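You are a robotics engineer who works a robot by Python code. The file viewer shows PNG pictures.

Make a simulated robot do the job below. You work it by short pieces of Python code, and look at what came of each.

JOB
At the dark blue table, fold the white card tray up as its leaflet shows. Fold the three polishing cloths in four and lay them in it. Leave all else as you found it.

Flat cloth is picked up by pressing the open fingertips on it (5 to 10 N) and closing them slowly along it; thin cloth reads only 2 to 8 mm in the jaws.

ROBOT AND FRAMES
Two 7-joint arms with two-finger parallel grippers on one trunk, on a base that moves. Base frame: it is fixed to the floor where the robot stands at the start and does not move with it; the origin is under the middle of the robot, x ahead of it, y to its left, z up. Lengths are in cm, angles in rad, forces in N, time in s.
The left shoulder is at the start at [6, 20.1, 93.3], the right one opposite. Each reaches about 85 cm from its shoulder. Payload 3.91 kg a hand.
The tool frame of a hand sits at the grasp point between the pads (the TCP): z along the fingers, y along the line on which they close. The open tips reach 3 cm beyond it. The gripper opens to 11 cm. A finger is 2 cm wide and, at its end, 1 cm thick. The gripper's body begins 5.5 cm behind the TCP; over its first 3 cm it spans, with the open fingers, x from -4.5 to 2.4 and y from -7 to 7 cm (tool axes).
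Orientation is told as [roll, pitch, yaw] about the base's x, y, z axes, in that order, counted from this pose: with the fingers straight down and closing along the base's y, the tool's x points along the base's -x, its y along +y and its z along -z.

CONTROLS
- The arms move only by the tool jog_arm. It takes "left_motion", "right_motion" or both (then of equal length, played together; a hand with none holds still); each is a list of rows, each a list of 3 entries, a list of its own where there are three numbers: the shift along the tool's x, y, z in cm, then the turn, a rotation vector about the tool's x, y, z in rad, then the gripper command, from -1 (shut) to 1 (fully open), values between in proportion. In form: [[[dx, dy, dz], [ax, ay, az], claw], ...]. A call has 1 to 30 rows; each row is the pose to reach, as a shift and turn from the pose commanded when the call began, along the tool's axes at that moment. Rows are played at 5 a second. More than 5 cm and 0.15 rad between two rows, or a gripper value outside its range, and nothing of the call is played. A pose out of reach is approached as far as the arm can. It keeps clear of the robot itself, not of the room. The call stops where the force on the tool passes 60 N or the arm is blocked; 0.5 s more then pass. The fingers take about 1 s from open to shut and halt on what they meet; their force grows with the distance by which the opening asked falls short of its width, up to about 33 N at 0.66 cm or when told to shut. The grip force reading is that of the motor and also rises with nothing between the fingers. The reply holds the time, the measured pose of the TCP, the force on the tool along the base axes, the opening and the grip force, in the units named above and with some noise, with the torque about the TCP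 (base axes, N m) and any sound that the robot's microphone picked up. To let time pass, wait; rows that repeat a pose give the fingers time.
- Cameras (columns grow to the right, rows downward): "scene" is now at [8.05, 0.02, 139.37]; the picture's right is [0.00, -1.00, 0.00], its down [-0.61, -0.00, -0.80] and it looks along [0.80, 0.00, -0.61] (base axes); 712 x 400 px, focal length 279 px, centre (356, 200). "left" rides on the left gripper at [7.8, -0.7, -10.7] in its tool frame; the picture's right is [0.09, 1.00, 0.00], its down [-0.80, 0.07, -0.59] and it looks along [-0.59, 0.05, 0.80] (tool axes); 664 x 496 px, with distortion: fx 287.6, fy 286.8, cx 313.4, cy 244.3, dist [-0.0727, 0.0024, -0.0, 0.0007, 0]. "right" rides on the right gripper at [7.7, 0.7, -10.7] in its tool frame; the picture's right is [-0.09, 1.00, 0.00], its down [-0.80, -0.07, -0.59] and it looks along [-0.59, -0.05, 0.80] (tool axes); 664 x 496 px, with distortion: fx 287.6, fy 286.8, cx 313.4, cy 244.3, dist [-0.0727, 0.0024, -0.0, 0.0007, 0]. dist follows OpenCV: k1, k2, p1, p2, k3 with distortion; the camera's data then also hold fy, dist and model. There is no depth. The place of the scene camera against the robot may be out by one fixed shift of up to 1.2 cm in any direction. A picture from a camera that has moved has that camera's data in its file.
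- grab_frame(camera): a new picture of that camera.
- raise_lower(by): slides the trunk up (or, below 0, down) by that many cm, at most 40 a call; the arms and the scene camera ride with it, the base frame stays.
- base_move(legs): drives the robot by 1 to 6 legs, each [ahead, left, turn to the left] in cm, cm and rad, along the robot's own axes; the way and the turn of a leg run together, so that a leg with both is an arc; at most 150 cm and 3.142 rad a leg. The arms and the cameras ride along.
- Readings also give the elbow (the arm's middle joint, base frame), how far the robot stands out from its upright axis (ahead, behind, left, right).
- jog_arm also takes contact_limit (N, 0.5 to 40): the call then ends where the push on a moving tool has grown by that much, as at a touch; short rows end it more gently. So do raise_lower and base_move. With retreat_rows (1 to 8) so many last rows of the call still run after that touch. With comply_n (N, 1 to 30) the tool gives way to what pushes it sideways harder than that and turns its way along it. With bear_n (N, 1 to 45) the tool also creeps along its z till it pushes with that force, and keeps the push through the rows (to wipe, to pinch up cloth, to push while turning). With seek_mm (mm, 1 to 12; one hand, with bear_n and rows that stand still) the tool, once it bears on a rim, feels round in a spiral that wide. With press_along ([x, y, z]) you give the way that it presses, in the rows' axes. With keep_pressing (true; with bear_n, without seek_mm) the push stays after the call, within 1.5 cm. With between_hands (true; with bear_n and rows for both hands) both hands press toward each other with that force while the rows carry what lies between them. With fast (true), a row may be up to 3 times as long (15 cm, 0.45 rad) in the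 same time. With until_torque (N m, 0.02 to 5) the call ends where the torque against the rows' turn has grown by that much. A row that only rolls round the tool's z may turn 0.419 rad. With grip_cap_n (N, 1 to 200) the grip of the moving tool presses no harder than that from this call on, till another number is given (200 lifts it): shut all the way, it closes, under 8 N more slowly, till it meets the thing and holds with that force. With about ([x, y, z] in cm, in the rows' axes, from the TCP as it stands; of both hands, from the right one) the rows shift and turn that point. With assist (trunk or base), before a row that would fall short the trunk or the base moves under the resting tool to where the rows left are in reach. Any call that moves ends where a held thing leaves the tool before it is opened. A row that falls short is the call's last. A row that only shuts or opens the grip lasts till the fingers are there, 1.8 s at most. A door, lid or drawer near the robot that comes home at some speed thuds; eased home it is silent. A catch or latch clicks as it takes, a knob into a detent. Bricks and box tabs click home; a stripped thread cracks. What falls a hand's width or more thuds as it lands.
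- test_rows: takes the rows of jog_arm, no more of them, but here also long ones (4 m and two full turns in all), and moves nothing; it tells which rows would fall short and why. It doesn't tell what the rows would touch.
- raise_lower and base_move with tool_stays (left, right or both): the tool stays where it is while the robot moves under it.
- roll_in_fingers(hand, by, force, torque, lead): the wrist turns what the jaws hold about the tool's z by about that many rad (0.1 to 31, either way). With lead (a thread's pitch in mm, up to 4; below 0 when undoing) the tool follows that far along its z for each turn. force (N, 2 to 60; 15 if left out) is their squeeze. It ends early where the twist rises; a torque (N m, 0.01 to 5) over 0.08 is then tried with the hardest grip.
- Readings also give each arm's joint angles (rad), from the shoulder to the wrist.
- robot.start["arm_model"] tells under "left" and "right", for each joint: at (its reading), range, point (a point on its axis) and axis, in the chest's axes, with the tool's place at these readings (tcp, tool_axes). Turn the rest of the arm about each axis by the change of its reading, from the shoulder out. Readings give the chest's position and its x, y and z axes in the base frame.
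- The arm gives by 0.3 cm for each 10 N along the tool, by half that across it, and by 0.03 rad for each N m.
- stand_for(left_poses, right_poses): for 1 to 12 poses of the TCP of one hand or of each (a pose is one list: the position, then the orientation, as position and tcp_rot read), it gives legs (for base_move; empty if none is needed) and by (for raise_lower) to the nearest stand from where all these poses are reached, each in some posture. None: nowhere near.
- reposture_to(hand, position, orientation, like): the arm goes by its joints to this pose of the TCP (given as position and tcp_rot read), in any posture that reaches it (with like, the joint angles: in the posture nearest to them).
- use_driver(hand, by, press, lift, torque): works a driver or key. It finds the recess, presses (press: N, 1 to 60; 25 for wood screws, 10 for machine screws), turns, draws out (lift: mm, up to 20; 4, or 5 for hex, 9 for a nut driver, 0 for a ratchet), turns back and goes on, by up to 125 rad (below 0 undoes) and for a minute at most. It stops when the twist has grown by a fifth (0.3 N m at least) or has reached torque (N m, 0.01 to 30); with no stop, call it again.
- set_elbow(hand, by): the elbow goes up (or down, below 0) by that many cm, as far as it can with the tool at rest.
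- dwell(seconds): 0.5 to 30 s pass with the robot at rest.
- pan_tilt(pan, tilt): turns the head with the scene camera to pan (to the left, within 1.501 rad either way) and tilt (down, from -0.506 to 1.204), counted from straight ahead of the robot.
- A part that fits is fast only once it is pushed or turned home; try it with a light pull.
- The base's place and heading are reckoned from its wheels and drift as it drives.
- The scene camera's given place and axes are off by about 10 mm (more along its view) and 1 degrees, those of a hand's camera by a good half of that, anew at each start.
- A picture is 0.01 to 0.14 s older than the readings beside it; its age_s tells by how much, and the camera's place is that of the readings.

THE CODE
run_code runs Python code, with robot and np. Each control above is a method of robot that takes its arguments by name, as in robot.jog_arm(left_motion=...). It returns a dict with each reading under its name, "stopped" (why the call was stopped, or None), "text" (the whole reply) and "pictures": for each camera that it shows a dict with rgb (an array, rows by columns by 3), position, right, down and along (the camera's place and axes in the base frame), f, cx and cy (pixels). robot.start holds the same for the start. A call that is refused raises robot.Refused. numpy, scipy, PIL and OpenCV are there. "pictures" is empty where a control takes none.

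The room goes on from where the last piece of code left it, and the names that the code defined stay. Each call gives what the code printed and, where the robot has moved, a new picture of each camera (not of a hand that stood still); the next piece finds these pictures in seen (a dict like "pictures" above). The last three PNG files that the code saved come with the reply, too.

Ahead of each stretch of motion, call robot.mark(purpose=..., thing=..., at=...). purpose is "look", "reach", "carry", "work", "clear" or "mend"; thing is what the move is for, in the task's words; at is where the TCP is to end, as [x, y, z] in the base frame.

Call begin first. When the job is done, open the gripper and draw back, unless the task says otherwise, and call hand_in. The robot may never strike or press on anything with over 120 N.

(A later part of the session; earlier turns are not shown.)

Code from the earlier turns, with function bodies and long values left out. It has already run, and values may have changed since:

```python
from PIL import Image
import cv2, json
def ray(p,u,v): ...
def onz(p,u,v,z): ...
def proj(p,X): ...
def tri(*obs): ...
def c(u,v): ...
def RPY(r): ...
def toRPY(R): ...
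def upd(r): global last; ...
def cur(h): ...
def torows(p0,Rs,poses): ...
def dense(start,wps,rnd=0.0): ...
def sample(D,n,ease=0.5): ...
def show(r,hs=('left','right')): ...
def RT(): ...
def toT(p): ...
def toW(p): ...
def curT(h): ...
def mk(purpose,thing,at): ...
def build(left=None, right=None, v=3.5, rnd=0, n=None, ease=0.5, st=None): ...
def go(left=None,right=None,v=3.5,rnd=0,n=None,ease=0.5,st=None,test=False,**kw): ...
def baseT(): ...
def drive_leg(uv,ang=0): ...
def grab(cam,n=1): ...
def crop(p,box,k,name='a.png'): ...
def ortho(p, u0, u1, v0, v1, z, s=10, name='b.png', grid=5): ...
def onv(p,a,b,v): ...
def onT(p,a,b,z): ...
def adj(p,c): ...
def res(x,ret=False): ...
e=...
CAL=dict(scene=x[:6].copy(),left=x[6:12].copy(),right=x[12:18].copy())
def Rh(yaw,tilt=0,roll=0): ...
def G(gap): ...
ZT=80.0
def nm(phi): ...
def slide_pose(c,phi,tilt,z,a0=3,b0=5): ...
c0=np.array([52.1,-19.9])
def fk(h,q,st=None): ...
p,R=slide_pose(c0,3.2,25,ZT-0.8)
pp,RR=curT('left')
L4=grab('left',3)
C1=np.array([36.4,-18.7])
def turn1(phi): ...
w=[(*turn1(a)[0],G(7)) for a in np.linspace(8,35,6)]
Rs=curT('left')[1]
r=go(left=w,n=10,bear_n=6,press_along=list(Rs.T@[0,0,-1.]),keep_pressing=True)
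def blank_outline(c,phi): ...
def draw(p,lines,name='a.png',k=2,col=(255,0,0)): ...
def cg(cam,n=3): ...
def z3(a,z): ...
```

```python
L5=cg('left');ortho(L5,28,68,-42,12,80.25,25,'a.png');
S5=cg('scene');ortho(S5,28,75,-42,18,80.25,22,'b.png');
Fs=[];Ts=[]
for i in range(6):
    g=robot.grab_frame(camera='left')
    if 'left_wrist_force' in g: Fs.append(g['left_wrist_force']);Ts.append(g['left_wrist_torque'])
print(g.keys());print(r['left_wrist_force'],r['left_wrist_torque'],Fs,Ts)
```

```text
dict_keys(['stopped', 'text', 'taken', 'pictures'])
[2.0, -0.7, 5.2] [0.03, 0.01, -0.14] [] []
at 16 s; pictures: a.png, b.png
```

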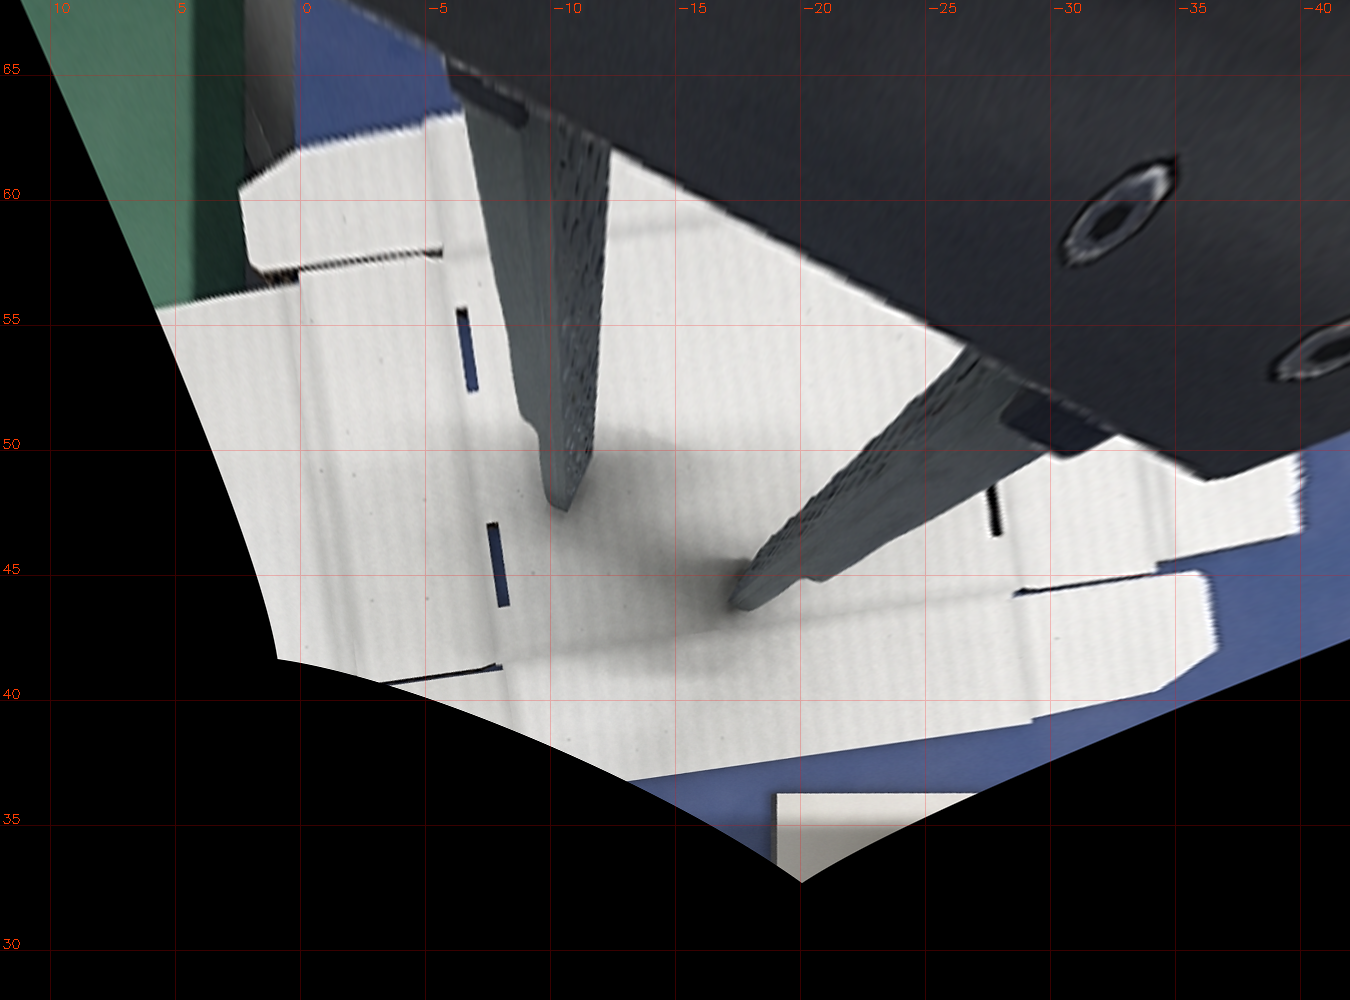

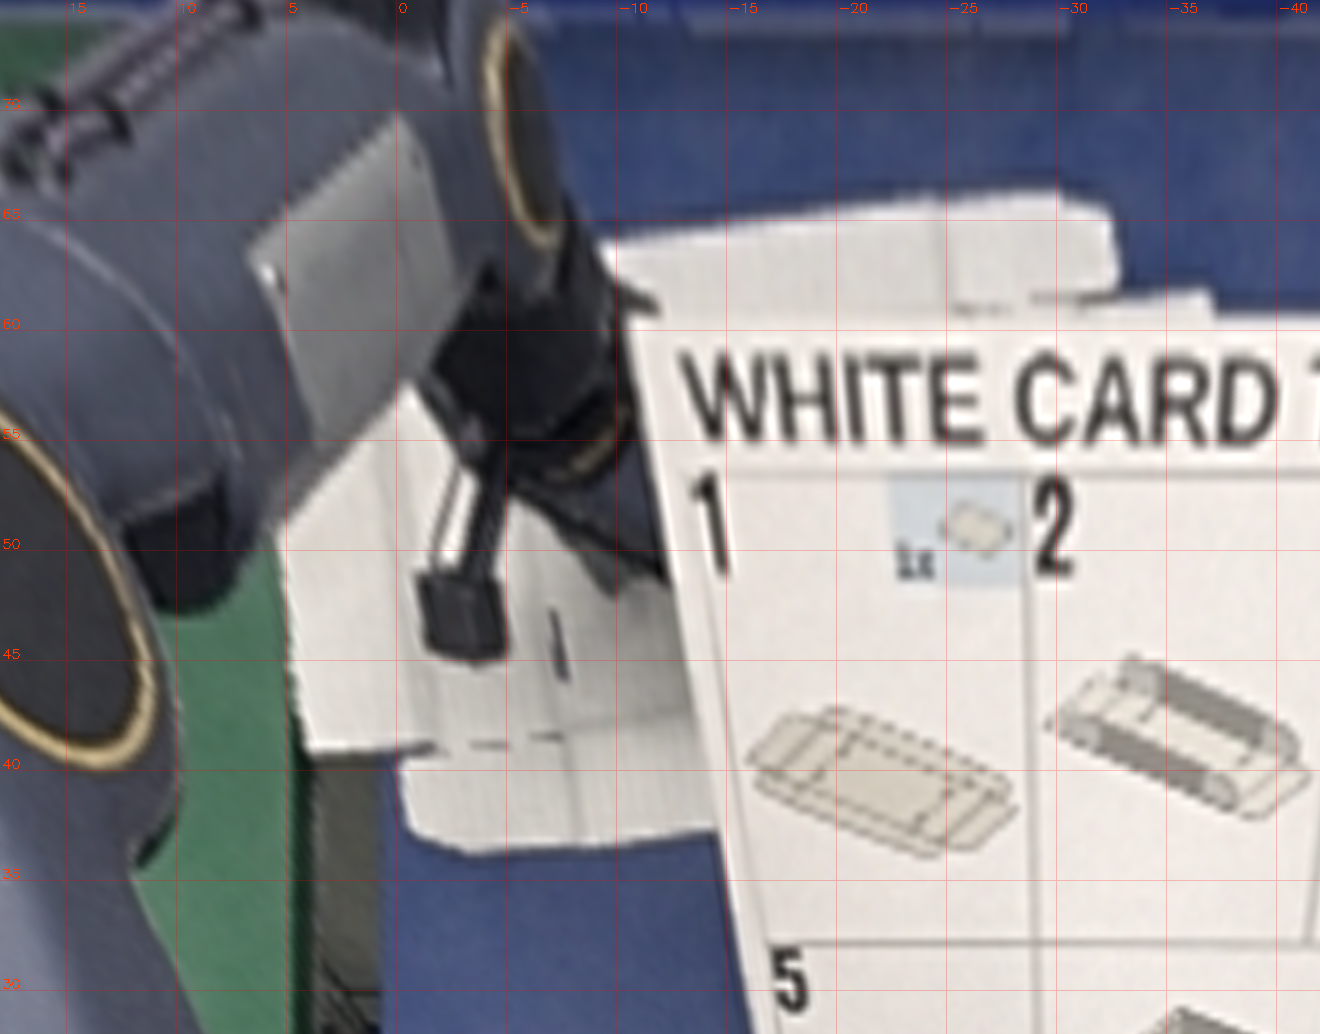

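```python
c1=np.array([51.0,-17.1]);ph1=8.2
def slide2(c,phi,tilt,z,a0=4,b0=6.5):
    n,m=nm(phi);R=Rh(phi-180,tilt)
    tip=np.r_[c+a0*n+b0*m,z]
    return tip-R@np.array([np.sign(tilt)*min(1,abs(tilt)/5),0,3.0]),R
p,R=slide2(c1,ph1,0,80.25)
pc,Rc=curT('left')
w=[(pc+[0,0,1.5],Rc,G(7)),(p+[-0.5,1,2.5],Rh(-100,7),G(9)),(p+[0,0,1.0],R,1)]
go(left=w,rnd=1,test=True)
mk('mend','white card tray blank',p)
r=go(left=w,rnd=1,v=4.2)
e=toT(r['left_elbow']);wr=fk('left',r['left_joint angles'])[2][5];print(e,wr)
def segd(a,b,x):
    t=np.clip((x-a)@(b-a)/((b-a)@(b-a)),0,1);return np.linalg.norm(a+t*(b-a)-x)
print(segd(e,wr,np.array([32,-18.6,106.8])))
```

```text
every row is in reach
Traceback (most recent call last):
  File "code16", line 12, in <module>
    r=go(left=w,rnd=1,v=4.2)
  File "code4", line 70, in go
    r=upd(robot.jog_arm(**m,**kw))
          ~~~~~~~~~~~~~^^^^^^^^^^
Refused: row 9 steps farther than a row can; nothing moved
at 16 s; pictures: scene
```

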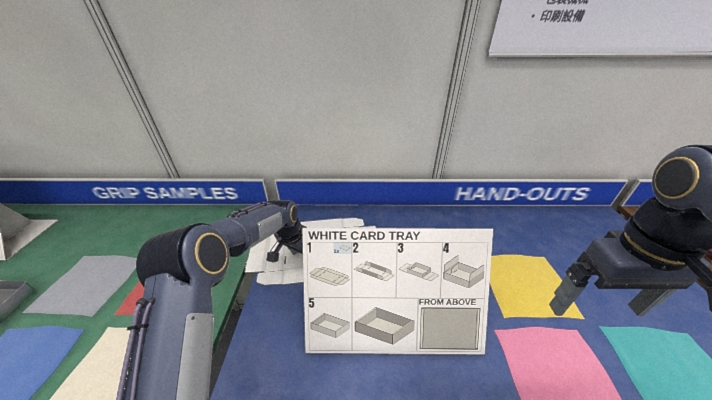

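```python
r=go(left=w,rnd=1,v=3.8)
e=toT(r['left_elbow']);wr=fk('left',r['left_joint angles'])[2][5];print(e,wr)
def segd(a,b,x):
    t=np.clip((x-a)@(b-a)/((b-a)@(b-a)),0,1);return np.linalg.norm(a+t*(b-a)-x)
print(segd(e,wr,np.array([32,-18.6,106.8])))
L6=cg('left');ortho(L6,28,68,-42,12,80.25,25,'a.png');
```

```text
t 20.7 stopped: None
  left T [ 43.984 -13.925  84.04 ] rpyT [ 0.    -0.01  -2.996] F [0.493 0.277 0.   ] gap 10.79 0.0 q [0.044, 1.25, 0.312, 0.696, -0.67, 1.312, -2.728]
  > left joints allow a turn about the tool's z of: [0.349, -6.109]
[ 14.973  -5.864 112.9  ] [ 44.066 -13.896 104.641]
7.77291073247195
at 21 s; pictures: scene, left, a.png
```

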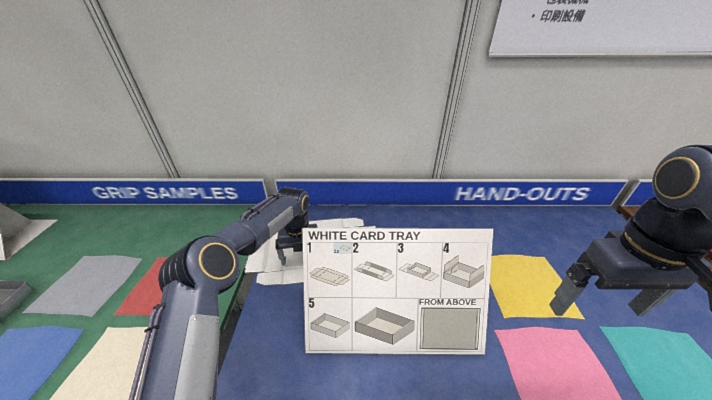

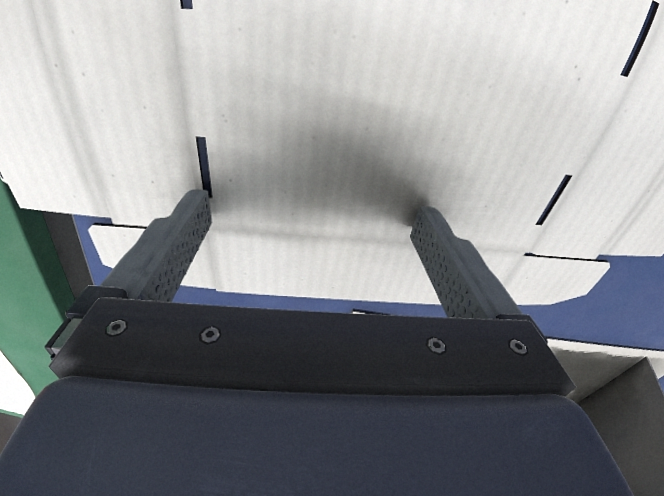

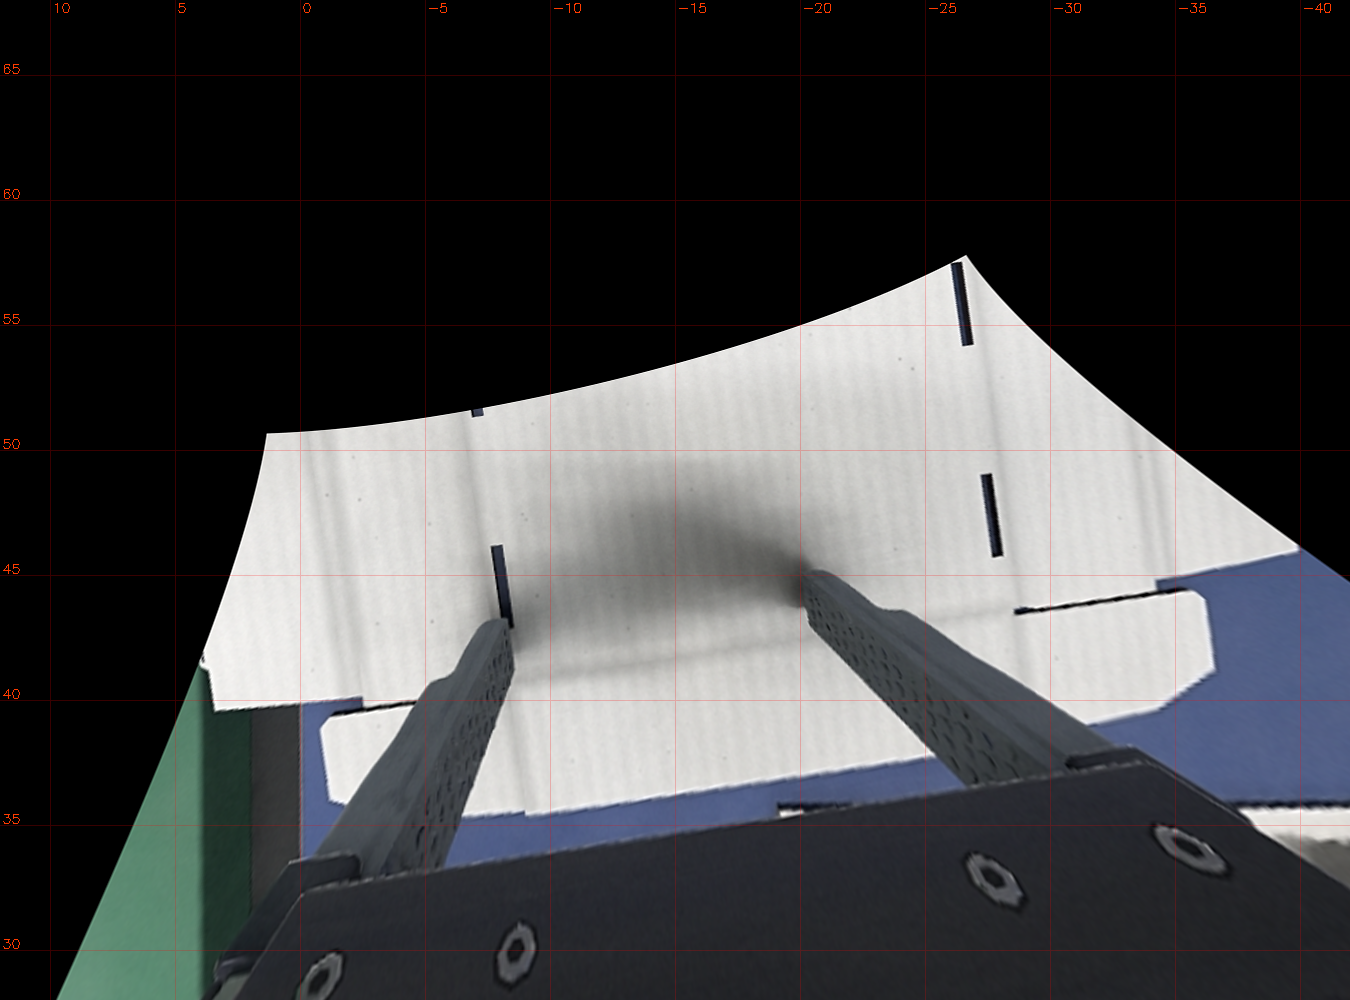

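```python
def turn1b(phi):
    n,m=nm(phi);n0,m0=nm(ph1)
    d0=-(c1-C1)@m0;l0=-(c1-C1)@n0
    f=min(1,(phi-ph1)/50)
    c=C1-(d0+(14.9-d0)*f)*m-(l0+(4-l0)*f)*n
    tilt=12*min(1,max(0,(phi-20)/45))
    return slide2(c,phi,tilt,80.25),c
print([ (a,np.round(blank_outline(turn1b(a)[1],a).max(0),1)) for a in (20,30,40,50,60,75,90)])
st=curT('left');p,R=turn1b(ph1)[0]
w=[(*turn1b(a)[0],1) for a in np.linspace(12,45,7)]
poses=[(p+[0,0,0.3],R,1),(p,R,1),(p,R,1)]+sample(dense((p,R,1),w),12)
mk('carry','white card tray blank',w[-1][0])
r=upd(robot.jog_arm(left_motion=torows(*st,poses),bear_n=8,press_along=list(st[1].T@[0,0,-1.]),keep_pressing=True));show(r,['left']);print(r['left_wrist_torque'])
draw(cg('left'),[z3(blank_outline(turn1b(45)[1],45),80.25)]);
```

```text
[(20, array([68.4,  7.9])), (30, array([69.4,  9.4])), (40, array([70. , 10.1])), (50, array([69.9, 11. ])), (60, array([69.7, 11.4])), (75, array([66.9, 11.4])), (90, array([61.9,  9.7]))]
t 24.0 stopped: None
  left T [ 41.231 -12.707  83.39 ] rpyT [ 0.002 -0.11  -2.36 ] F [1.826 0.216 9.2  ] gap 10.79 0.1 q [0.086, 1.185, 0.253, 0.815, -0.527, 1.283, -2.149]
  > left joints allow a turn about the tool's z of: [0.873, -5.585]
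[-0.04, -0.13, -0.3]
at 24 s; pictures: scene, left, a.png
```

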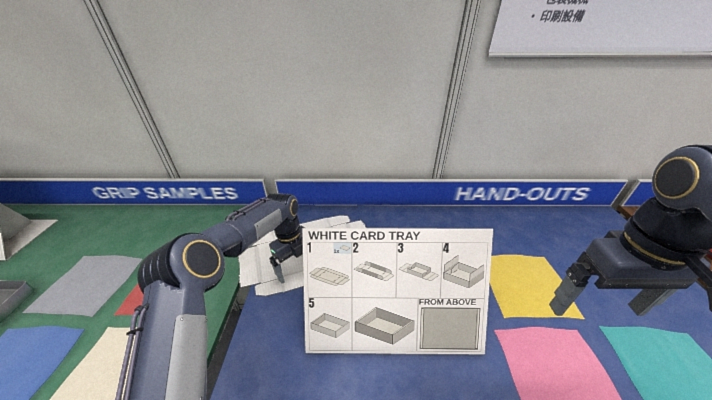

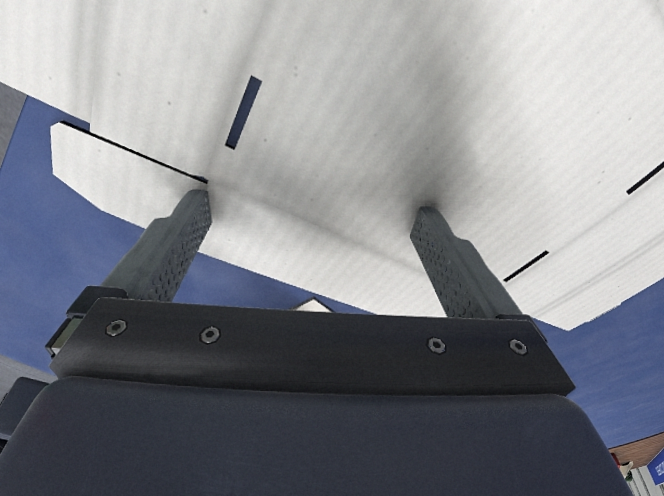

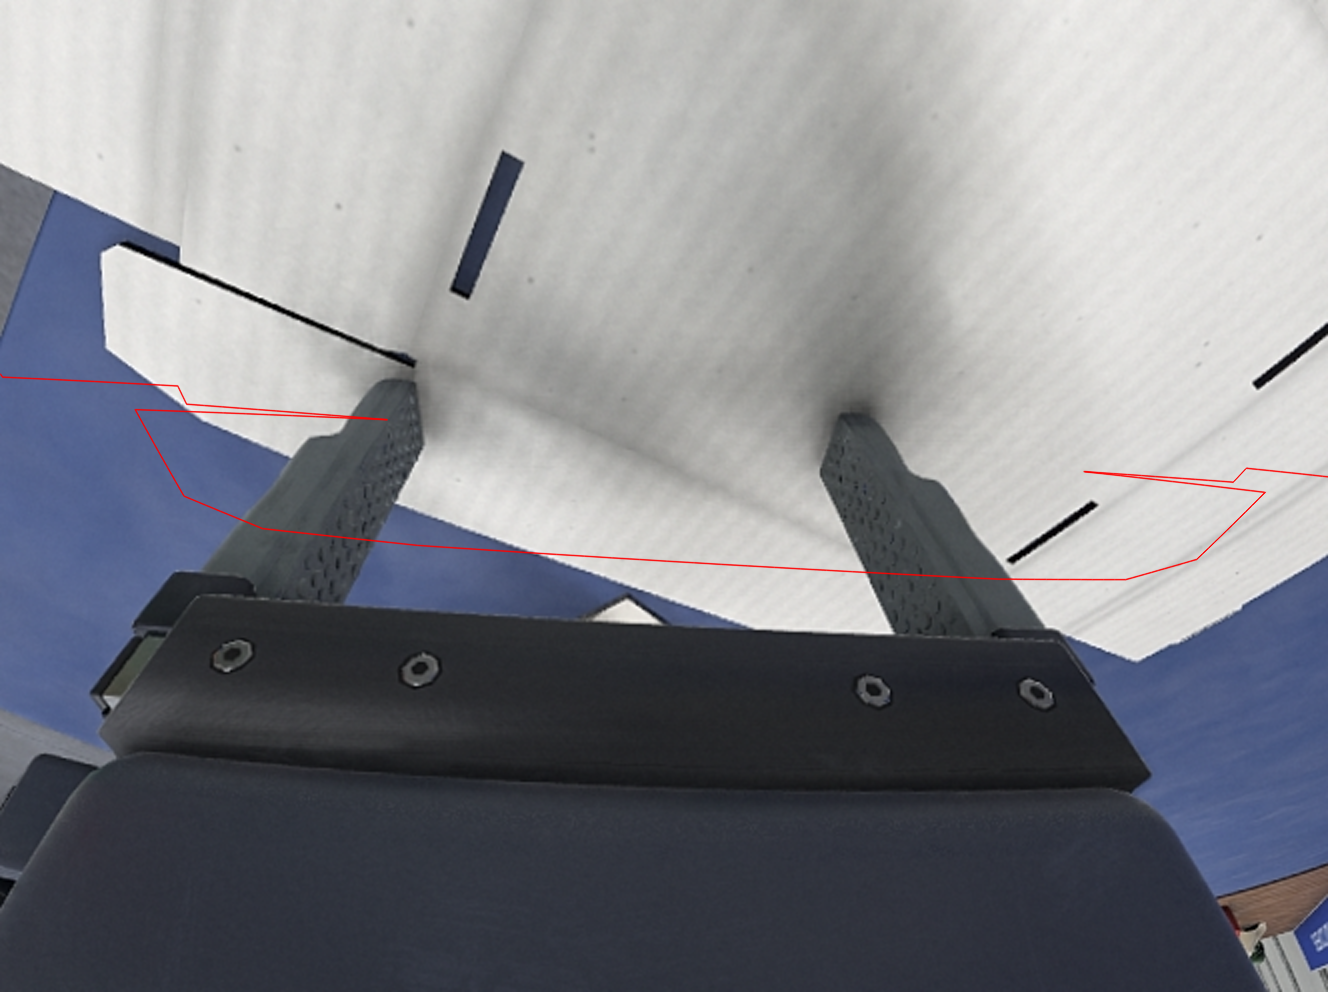

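```python
L7=cg('left');ortho(L7,25,68,-42,12,80.25,25,'a.png');
S7=cg('scene');ortho(S7,25,75,-42,18,80.25,22,'b.png');
```

```text
at 24 s; pictures: a.png, b.png
```

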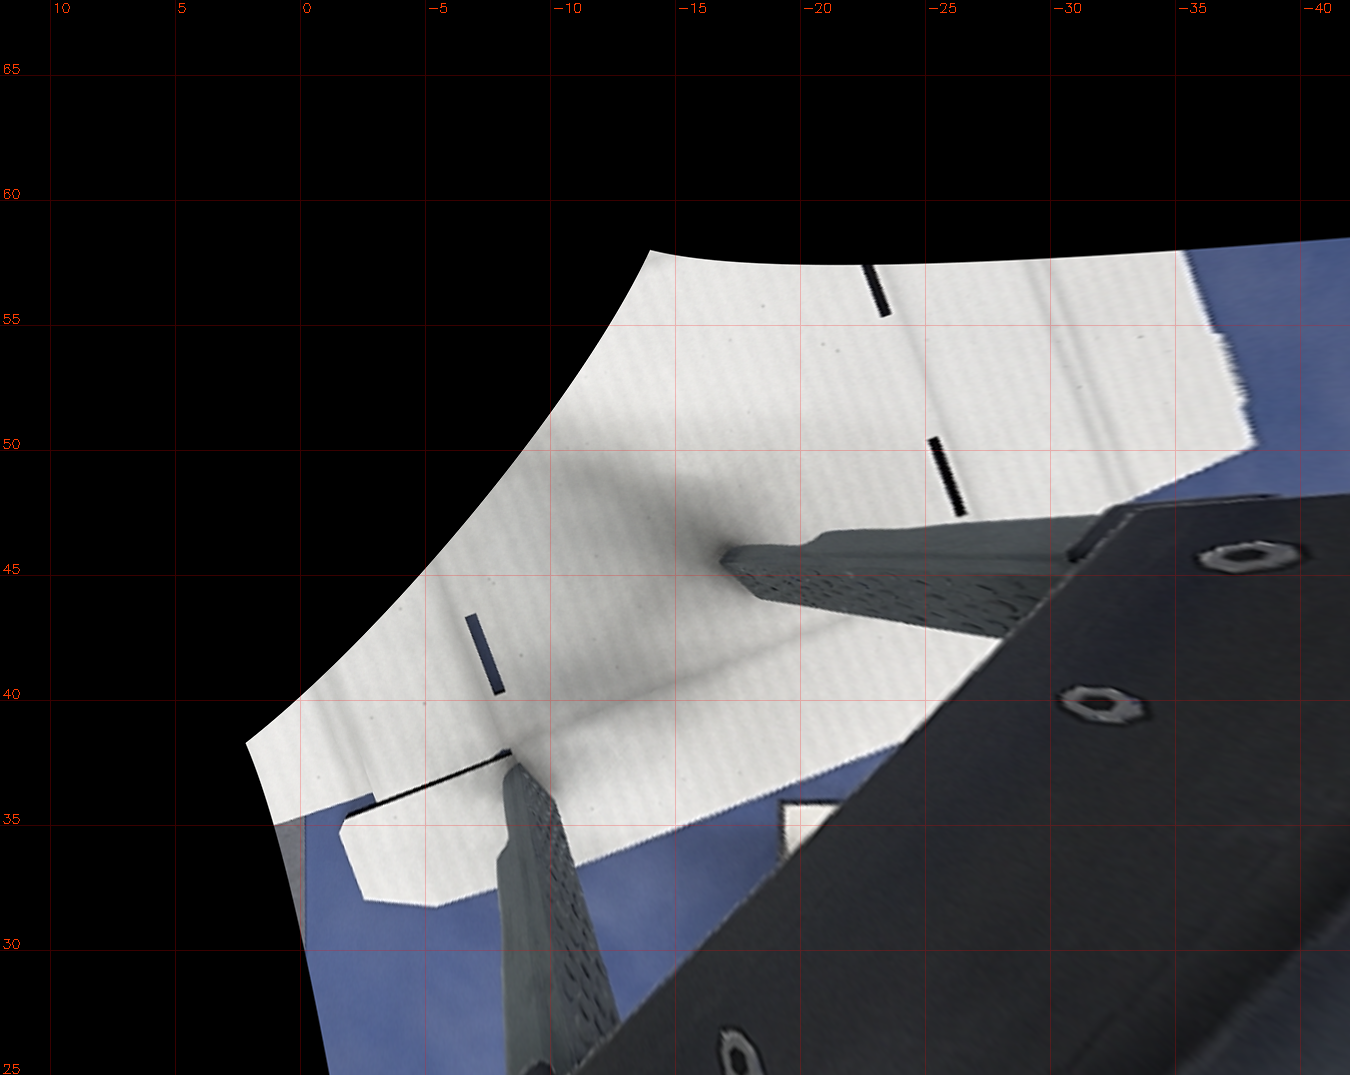

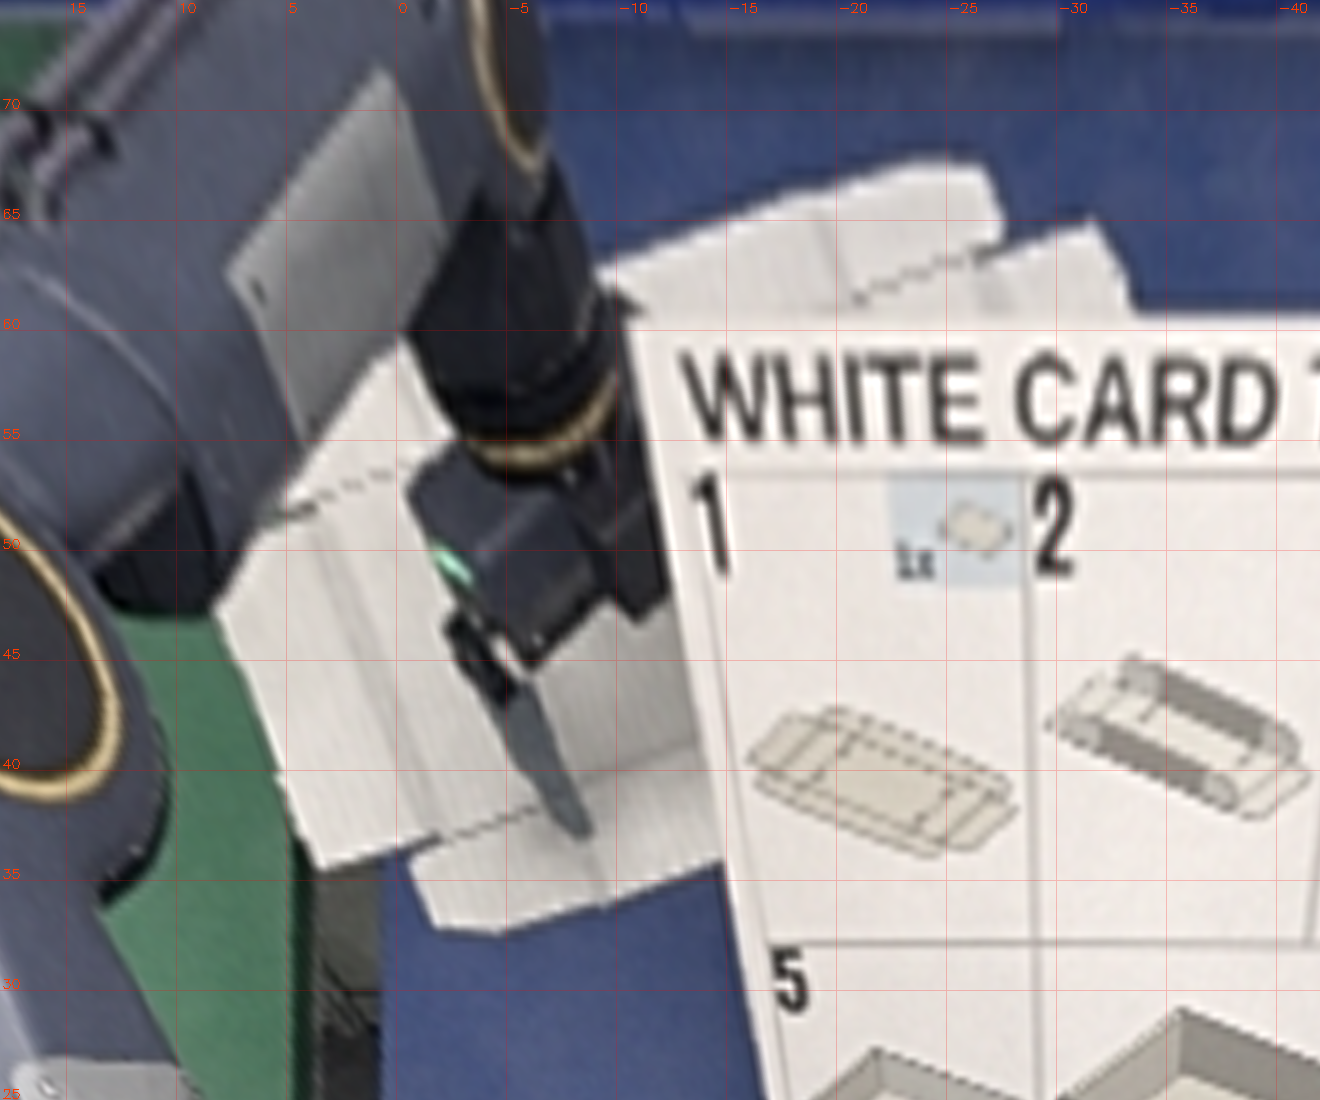

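```python
ph2=20.7;n,m=nm(ph2);c2=np.array([38.2,-8.2])-10.3*n-8.2*m;print(c2,-(c2-C1)@m,-(c2-C1)@n)
panels=[(-10.3,10.3,-8.1,8.1),(-10.3,10.3,8.1,13.5),(10.3,17.7,8.3,13.2),(10.3,15.7,-8.1,8.1),(15.7,21.5,-7.6,7.6)]
def loads(P,N):
    for a0,a1,b0,b1 in panels:
        if a0<=P[0]<=a1 and b0<=P[1]<=b1:
            s=(P[0]-a0)/(a1-a0);t=(P[1]-b0)/(b1-b0)
            return [((a0,b0),N*(1-s)*(1-t)),((a1,b0),N*s*(1-t)),((a0,b1),N*(1-s)*t),((a1,b1),N*s*t)]
def need(P1,P2,N,split,icr,mut=0.4):
    Ls=loads(P1,N*split)+loads(P2,N*(1-split))+[((a,b),0.5/8) for a in(-17,-8,8,17) for b in(-9,9)]
    F=np.zeros(2);T=0;P1=np.array(P1);P2=np.array(P2)
    for q,w_ in Ls:
        d=np.array(q)-icr;f=mut*w_*np.array([-d[1],d[0]])/np.linalg.norm(d);F+=f;e=np.array(q)-P2;T+=e[0]*f[1]-e[1]*f[0]
    e=P1-P2;l=np.linalg.norm(e);e=e/l;t=np.array([-e[1],e[0]]);f1=T/l;f2=F@t-f1
    return min(max(np.hypot(f1,k*F@e)/(N*split),np.hypot(f2,(1-k)*F@e)/(N*(1-split))) for k in np.linspace(-0.2,1.2,57))
print('was',need((10,6.5),(-2,6.5),9,.45,np.array([2,10.])),need((10,6.5),(-2,6.5),9,.45,np.array([2,15.])))
for P1,P2 in [((10.6,8.8),(-.1,3.9)),((10.6,9),(-1.2,9)),((16.5,10),(4.7,10)),((16.8,10),(9.8,10)),((16.5,10),(7.5,10)),((15,10),(3.2,10))]:
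    print(P1,P2,[round(need(P1,P2,14,s,np.array([3.,15])),2) for s in(.3,.4,.5,.6,.7,.8)])
```

```text
[ 49.511 -14.937] 13.595285115175962 1.1140923950890584
was 0.891126512697086 0.707898865969386
(10.6, 8.8) (-0.1, 3.9) [np.float64(0.89), np.float64(0.65), np.float64(0.57), np.float64(0.54), np.float64(0.53), np.float64(0.56)]
(10.6, 9) (-1.2, 9) [np.float64(1.08), np.float64(0.82), np.float64(0.66), np.float64(0.57), np.float64(0.53), np.float64(0.51)]
(16.5, 10) (4.7, 10) [np.float64(1.06), np.float64(0.83), np.float64(0.69), np.float64(0.59), np.float64(0.53), np.float64(0.49)]
(16.8, 10) (9.8, 10) [np.float64(0.71), np.float64(0.61), np.float64(0.55), np.float64(0.51), np.float64(0.48), np.float64(0.47)]
(16.5, 10) (7.5, 10) [np.float64(0.98), np.float64(0.78), np.float64(0.66), np.float64(0.58), np.float64(0.52), np.float64(0.49)]
(15, 10) (3.2, 10) [np.float64(1.13), np.float64(0.87), np.float64(0.71), np.float64(0.61), np.float64(0.54), np.float64(0.5)]
at 24 s; pictures: none, as the robot has not moved
```

```python
C1=np.array([36.1,-19.1]);C2=np.array([16.9,-19.0])
def grasp_rel(c,phi,h='left'):
    p,R=curT(h);tip=p+R@[1,0,3];n,m=nm(phi);d=tip[:2]-c
    return d@n,d@m,np.degrees(toRPY(R)[2])-phi
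def slide3(c,phi,tilt,rel,z=80.25,roll=0):
    n,m=nm(phi);R=Rh(phi+rel[2],tilt,roll)
    return np.r_[c+rel[0]*n+rel[1]*m,z]-R@np.array([1,0,3.0]),R
def turnpath(cs,ps,phi,dend=15.2,lend=4,span=30):
    n,m=nm(phi);n0,m0=nm(ps);d0=-(cs-C1)@m0;l0=-(cs-C1)@n0
    f=min(1,(phi-ps)/span);f2=min(1,(phi-ps)/max(span,1)/1.3)
    return C1-(d0+(dend-d0)*f)*m-(l0+(lend-l0)*f2)*n
rel=grasp_rel(c2,ph2);print(rel)
# which way of roll lowers the nose-side finger
Rn=Rh(ph2+rel[2],6,0.4);print('y axis',Rn[:,1],'nose',nm(ph2)[0])
sg=-np.sign(Rn[2,1])*np.sign(Rn[:2,1]@nm(ph2)[0]);print(sg)
st=curT('left');z0=(st[0]+st[1]@[1,0,3])[2];print(z0)
w=[(*slide3(turnpath(c2,ph2,a),a,6.3+(a-ph2)/40*5.7,rel,z0,sg*0.45),1) for a in np.linspace(ph2,60,9)]
poses=[w[0],w[0]]+sample(dense(w[0],w[1:]),12)
print([np.round(blank_outline(turnpath(c2,ph2,a),a).max(0),1) for a in (30,40,50,60,75,90)])
mk('carry','white card tray blank',w[-1][0])
r=upd(robot.jog_arm(left_motion=torows(*st,poses),bear_n=14,press_along=list(st[1].T@[0,0,-1.]),keep_pressing=True));show(r,['left']);print(RT().T@r['left_wrist_torque'])
L8=cg('left');ortho(L8,15,60,-36,16,80.25,24,'a.png');
```

```text
(np.float64(5.278091514900393), np.float64(6.348884401106939), np.float64(-155.91803965087428))
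y axis [ 0.705 -0.709  0.007] nose [-0.353  0.935]
1.0
80.29835936902734
[array([68.5,  9.1]), array([69.5,  9.9]), array([69.7, 10.9]), array([69.6, 11.2]), array([66.6, 11.3]), array([61.6,  9.6])]
t 27.2 stopped: None
  left T [ 39.412 -11.045  83.42 ] rpyT [ 0.004 -0.206 -1.675] F [ 4.087  1.244 13.6  ] gap 10.96 0.0 q [0.154, 1.066, 0.195, 1.014, -0.356, 1.105, -1.569]
  > left joints allow a turn about the tool's z of: [1.571, -5.061]
[ 0.105  0.116 -0.34 ]
at 27 s; pictures: scene, left, a.png
```

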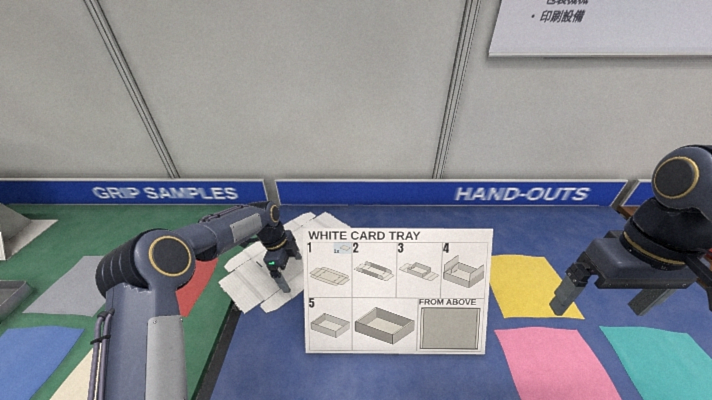

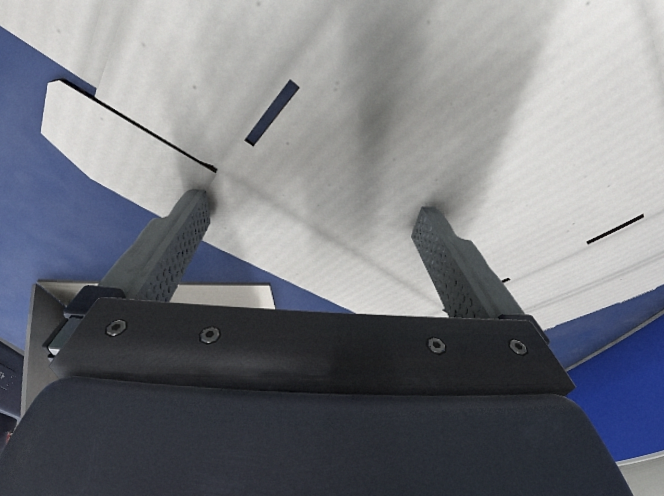

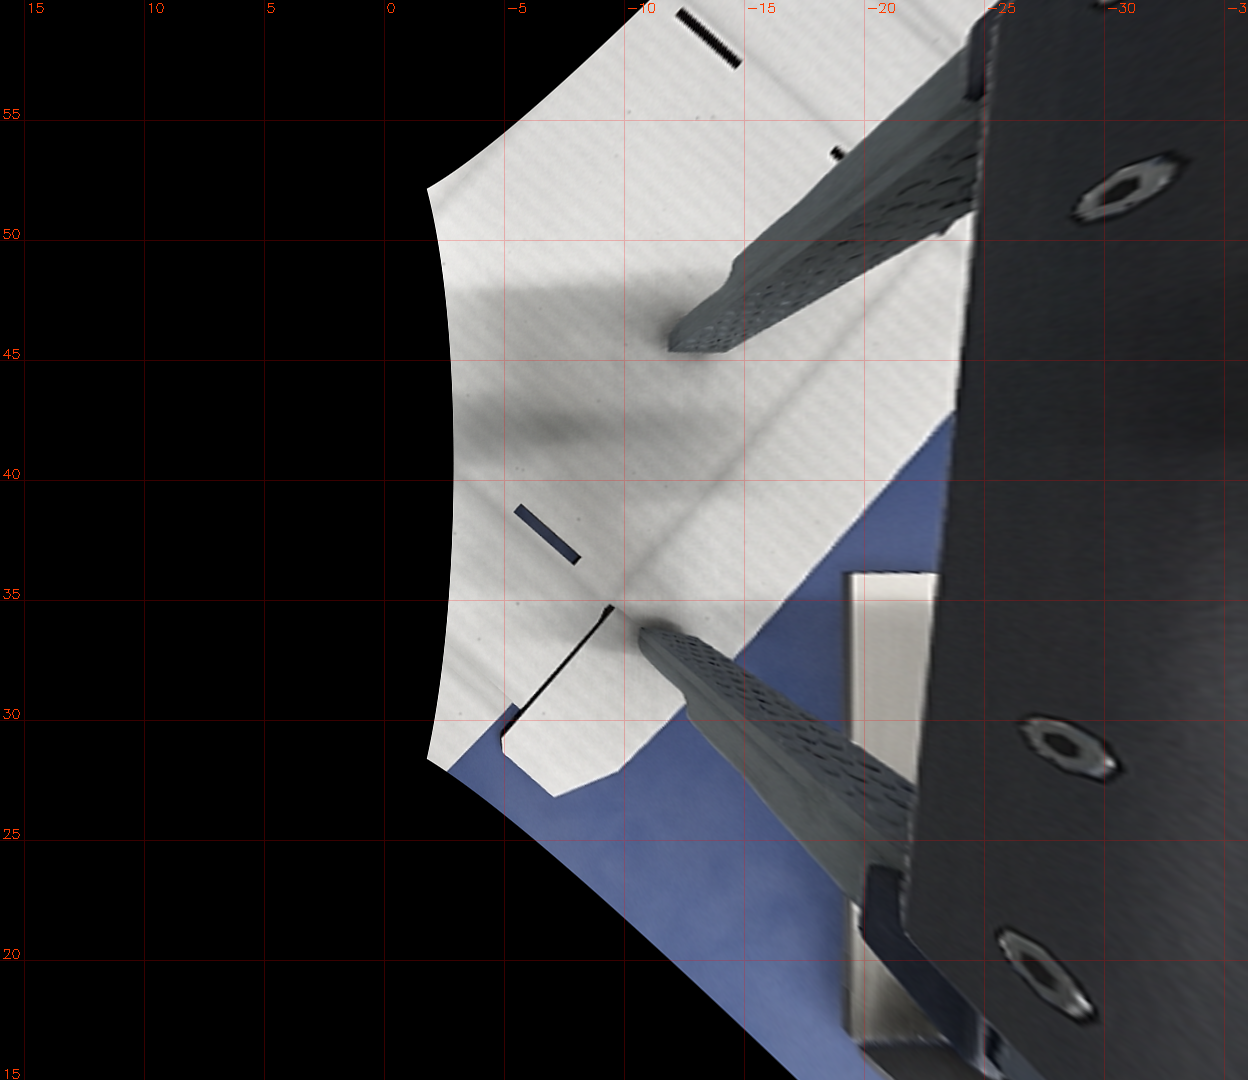

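```python
ph3=49.0;n,m=nm(ph3);c3=np.array([34.7,-9.5])-10.3*n-8.2*m
rel=grasp_rel(c3,ph3);print(c3,rel)
st=curT('left');z0=(st[0]+st[1]@[1,0,3])[2]
def hp(a,pull=0):
    c=turnpath(c3,ph3,a,15.1,3.0,25)+np.array([-pull,0])
    return (*slide3(c,a,12,(rel[0],rel[1],rel[2]+0.28*(a-ph3)),z0,0.35),1)
w=[hp(a) for a in np.linspace(ph3,90,8)[1:]]+[hp(90,4)]
poses=sample(dense((*st,1),w,1.0),13)
mk('carry','white card tray blank',w[-1][0])
r=upd(robot.jog_arm(left_motion=torows(*st,poses),bear_n=14,press_along=list(st[1].T@[0,0,-1.]),keep_pressing=True));show(r,['left']);print(RT().T@r['left_wrist_torque'])
L9=cg('left');ortho(L9,10,60,-30,16,80.25,22,'a.png');
S9=cg('scene');ortho(S9,5,70,-30,22,80.25,18,'b.png');
```

```text
[ 47.853 -10.069] (np.float64(5.930216252303171), np.float64(5.969220295295473), np.float64(-144.97043068441283))
t 30.4 stopped: None
  left T [ 29.585 -10.423  83.43 ] rpyT [ 0.005 -0.217 -0.749] F [ 5.227  1.236 14.4  ] gap 10.98 0.1 q [0.002, 0.747, -0.096, 1.682, -0.243, 0.55, -0.656]
  > left joints allow a turn about the tool's z of: [2.967, -4.712]
[-0.251  0.143 -0.02 ]
at 30 s; pictures: scene, left, a.png, b.png
```

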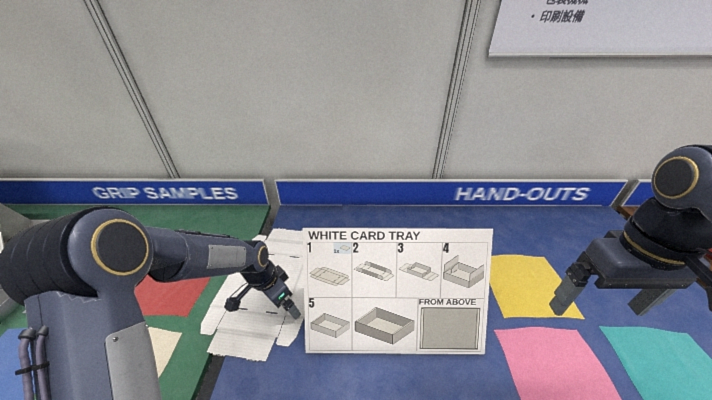

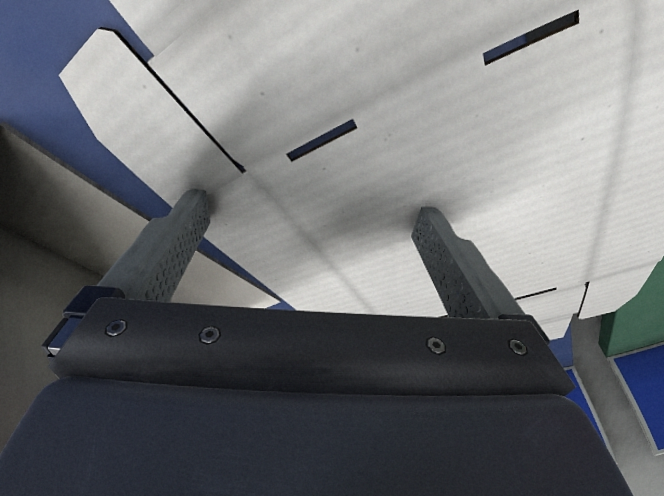

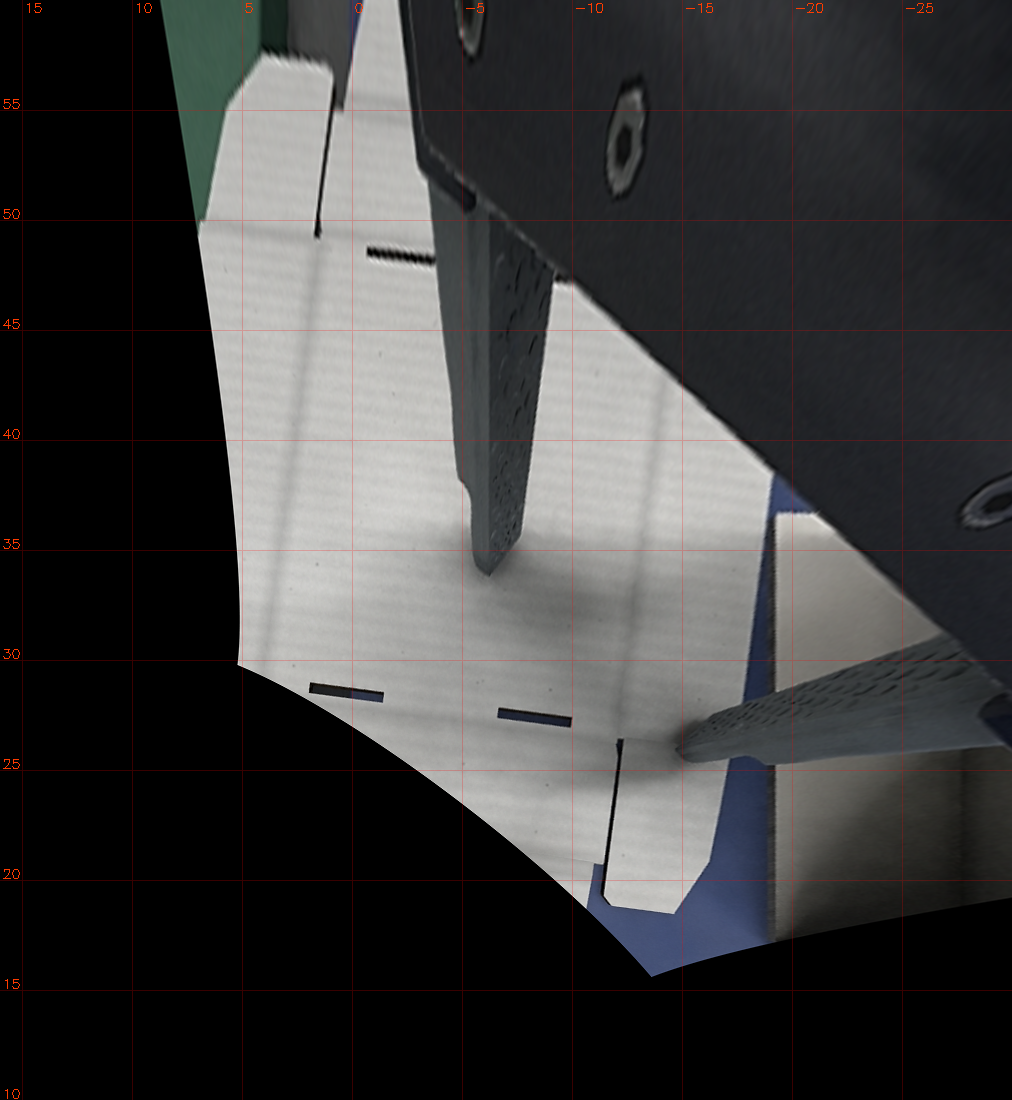

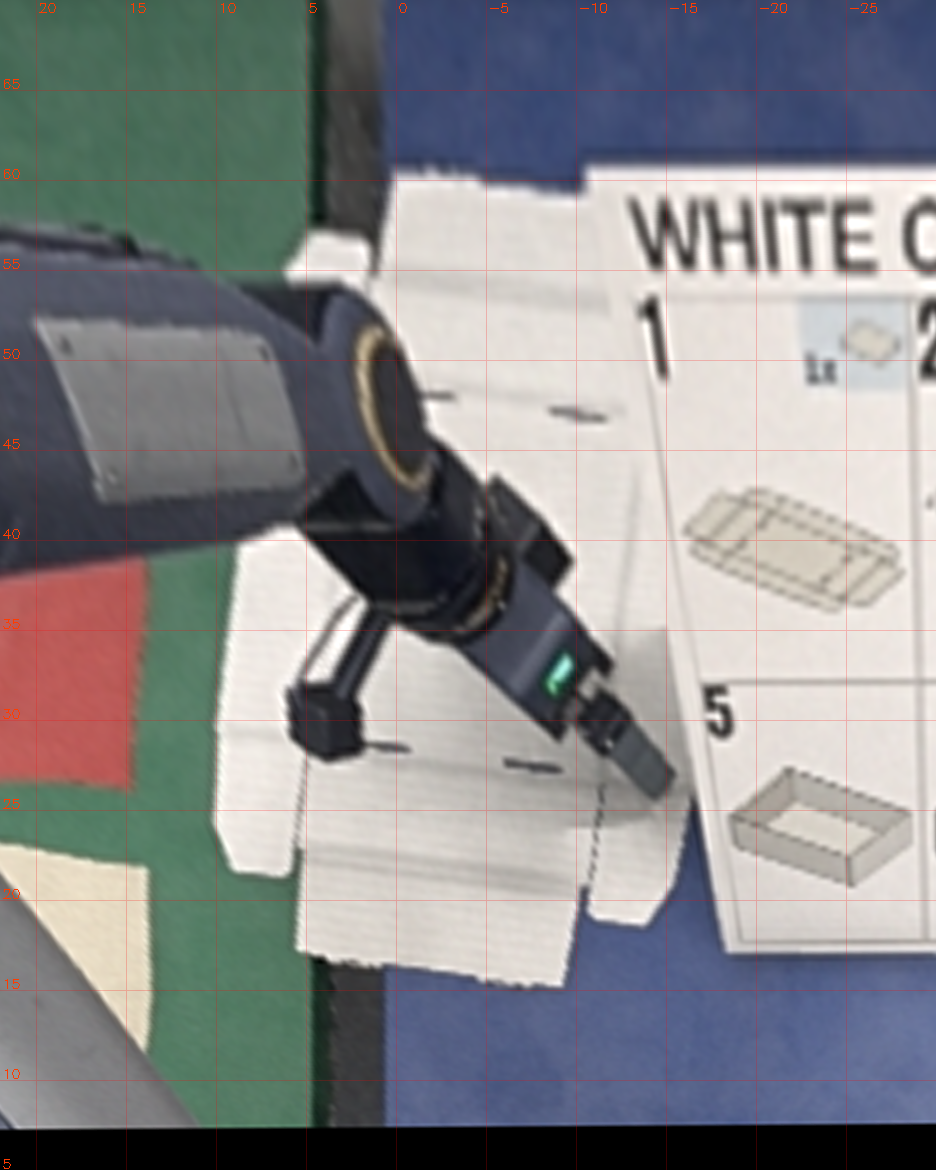

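```python
ph4=83.0;n,m=nm(ph4);c4=np.array([26.3,-12.1])-10.3*n-8.2*m
rel=grasp_rel(c4,ph4);print(c4,rel)
st=curT('left');z0=(st[0]+st[1]@[1,0,3])[2]
w=[(*slide3(c4+[-1.2,1.1],87,12,(rel[0],rel[1],rel[2]+1),z0,0.2),1),(*slide3(np.array([32.5,-3.7]),90,12,(rel[0],rel[1],rel[2]+2.5),z0,0.0),1)]
poses=sample(dense((*st,1),w,1.0),6)
mk('carry','white card tray blank',w[-1][0])
r=upd(robot.jog_arm(left_motion=torows(*st,poses),bear_n=8,press_along=list(st[1].T@[0,0,-1.]),keep_pressing=True));show(r,['left']);print(RT().T@r['left_wrist_torque'])
L10=cg('left');ortho(L10,10,60,-30,16,80.25,22,'a.png');
```

```text
[37.523 -5.216] (np.float64(7.502448351710007), np.float64(5.928871301422755), np.float64(-125.91453885529864))
t 32.0 stopped: None
  left T [25.099 -9.831 83.44 ] rpyT [ 0.002 -0.209 -0.587] F [ 3.051 -0.231  6.7  ] gap 11.0 0.0 q [-0.07, 0.663, -0.194, 1.871, -0.236, 0.431, -0.492]
  > left joints allow a turn about the tool's z of: [3.142, -4.538]
[ 0.075 -0.104 -0.1  ]
at 32 s; pictures: scene, left, a.png
```

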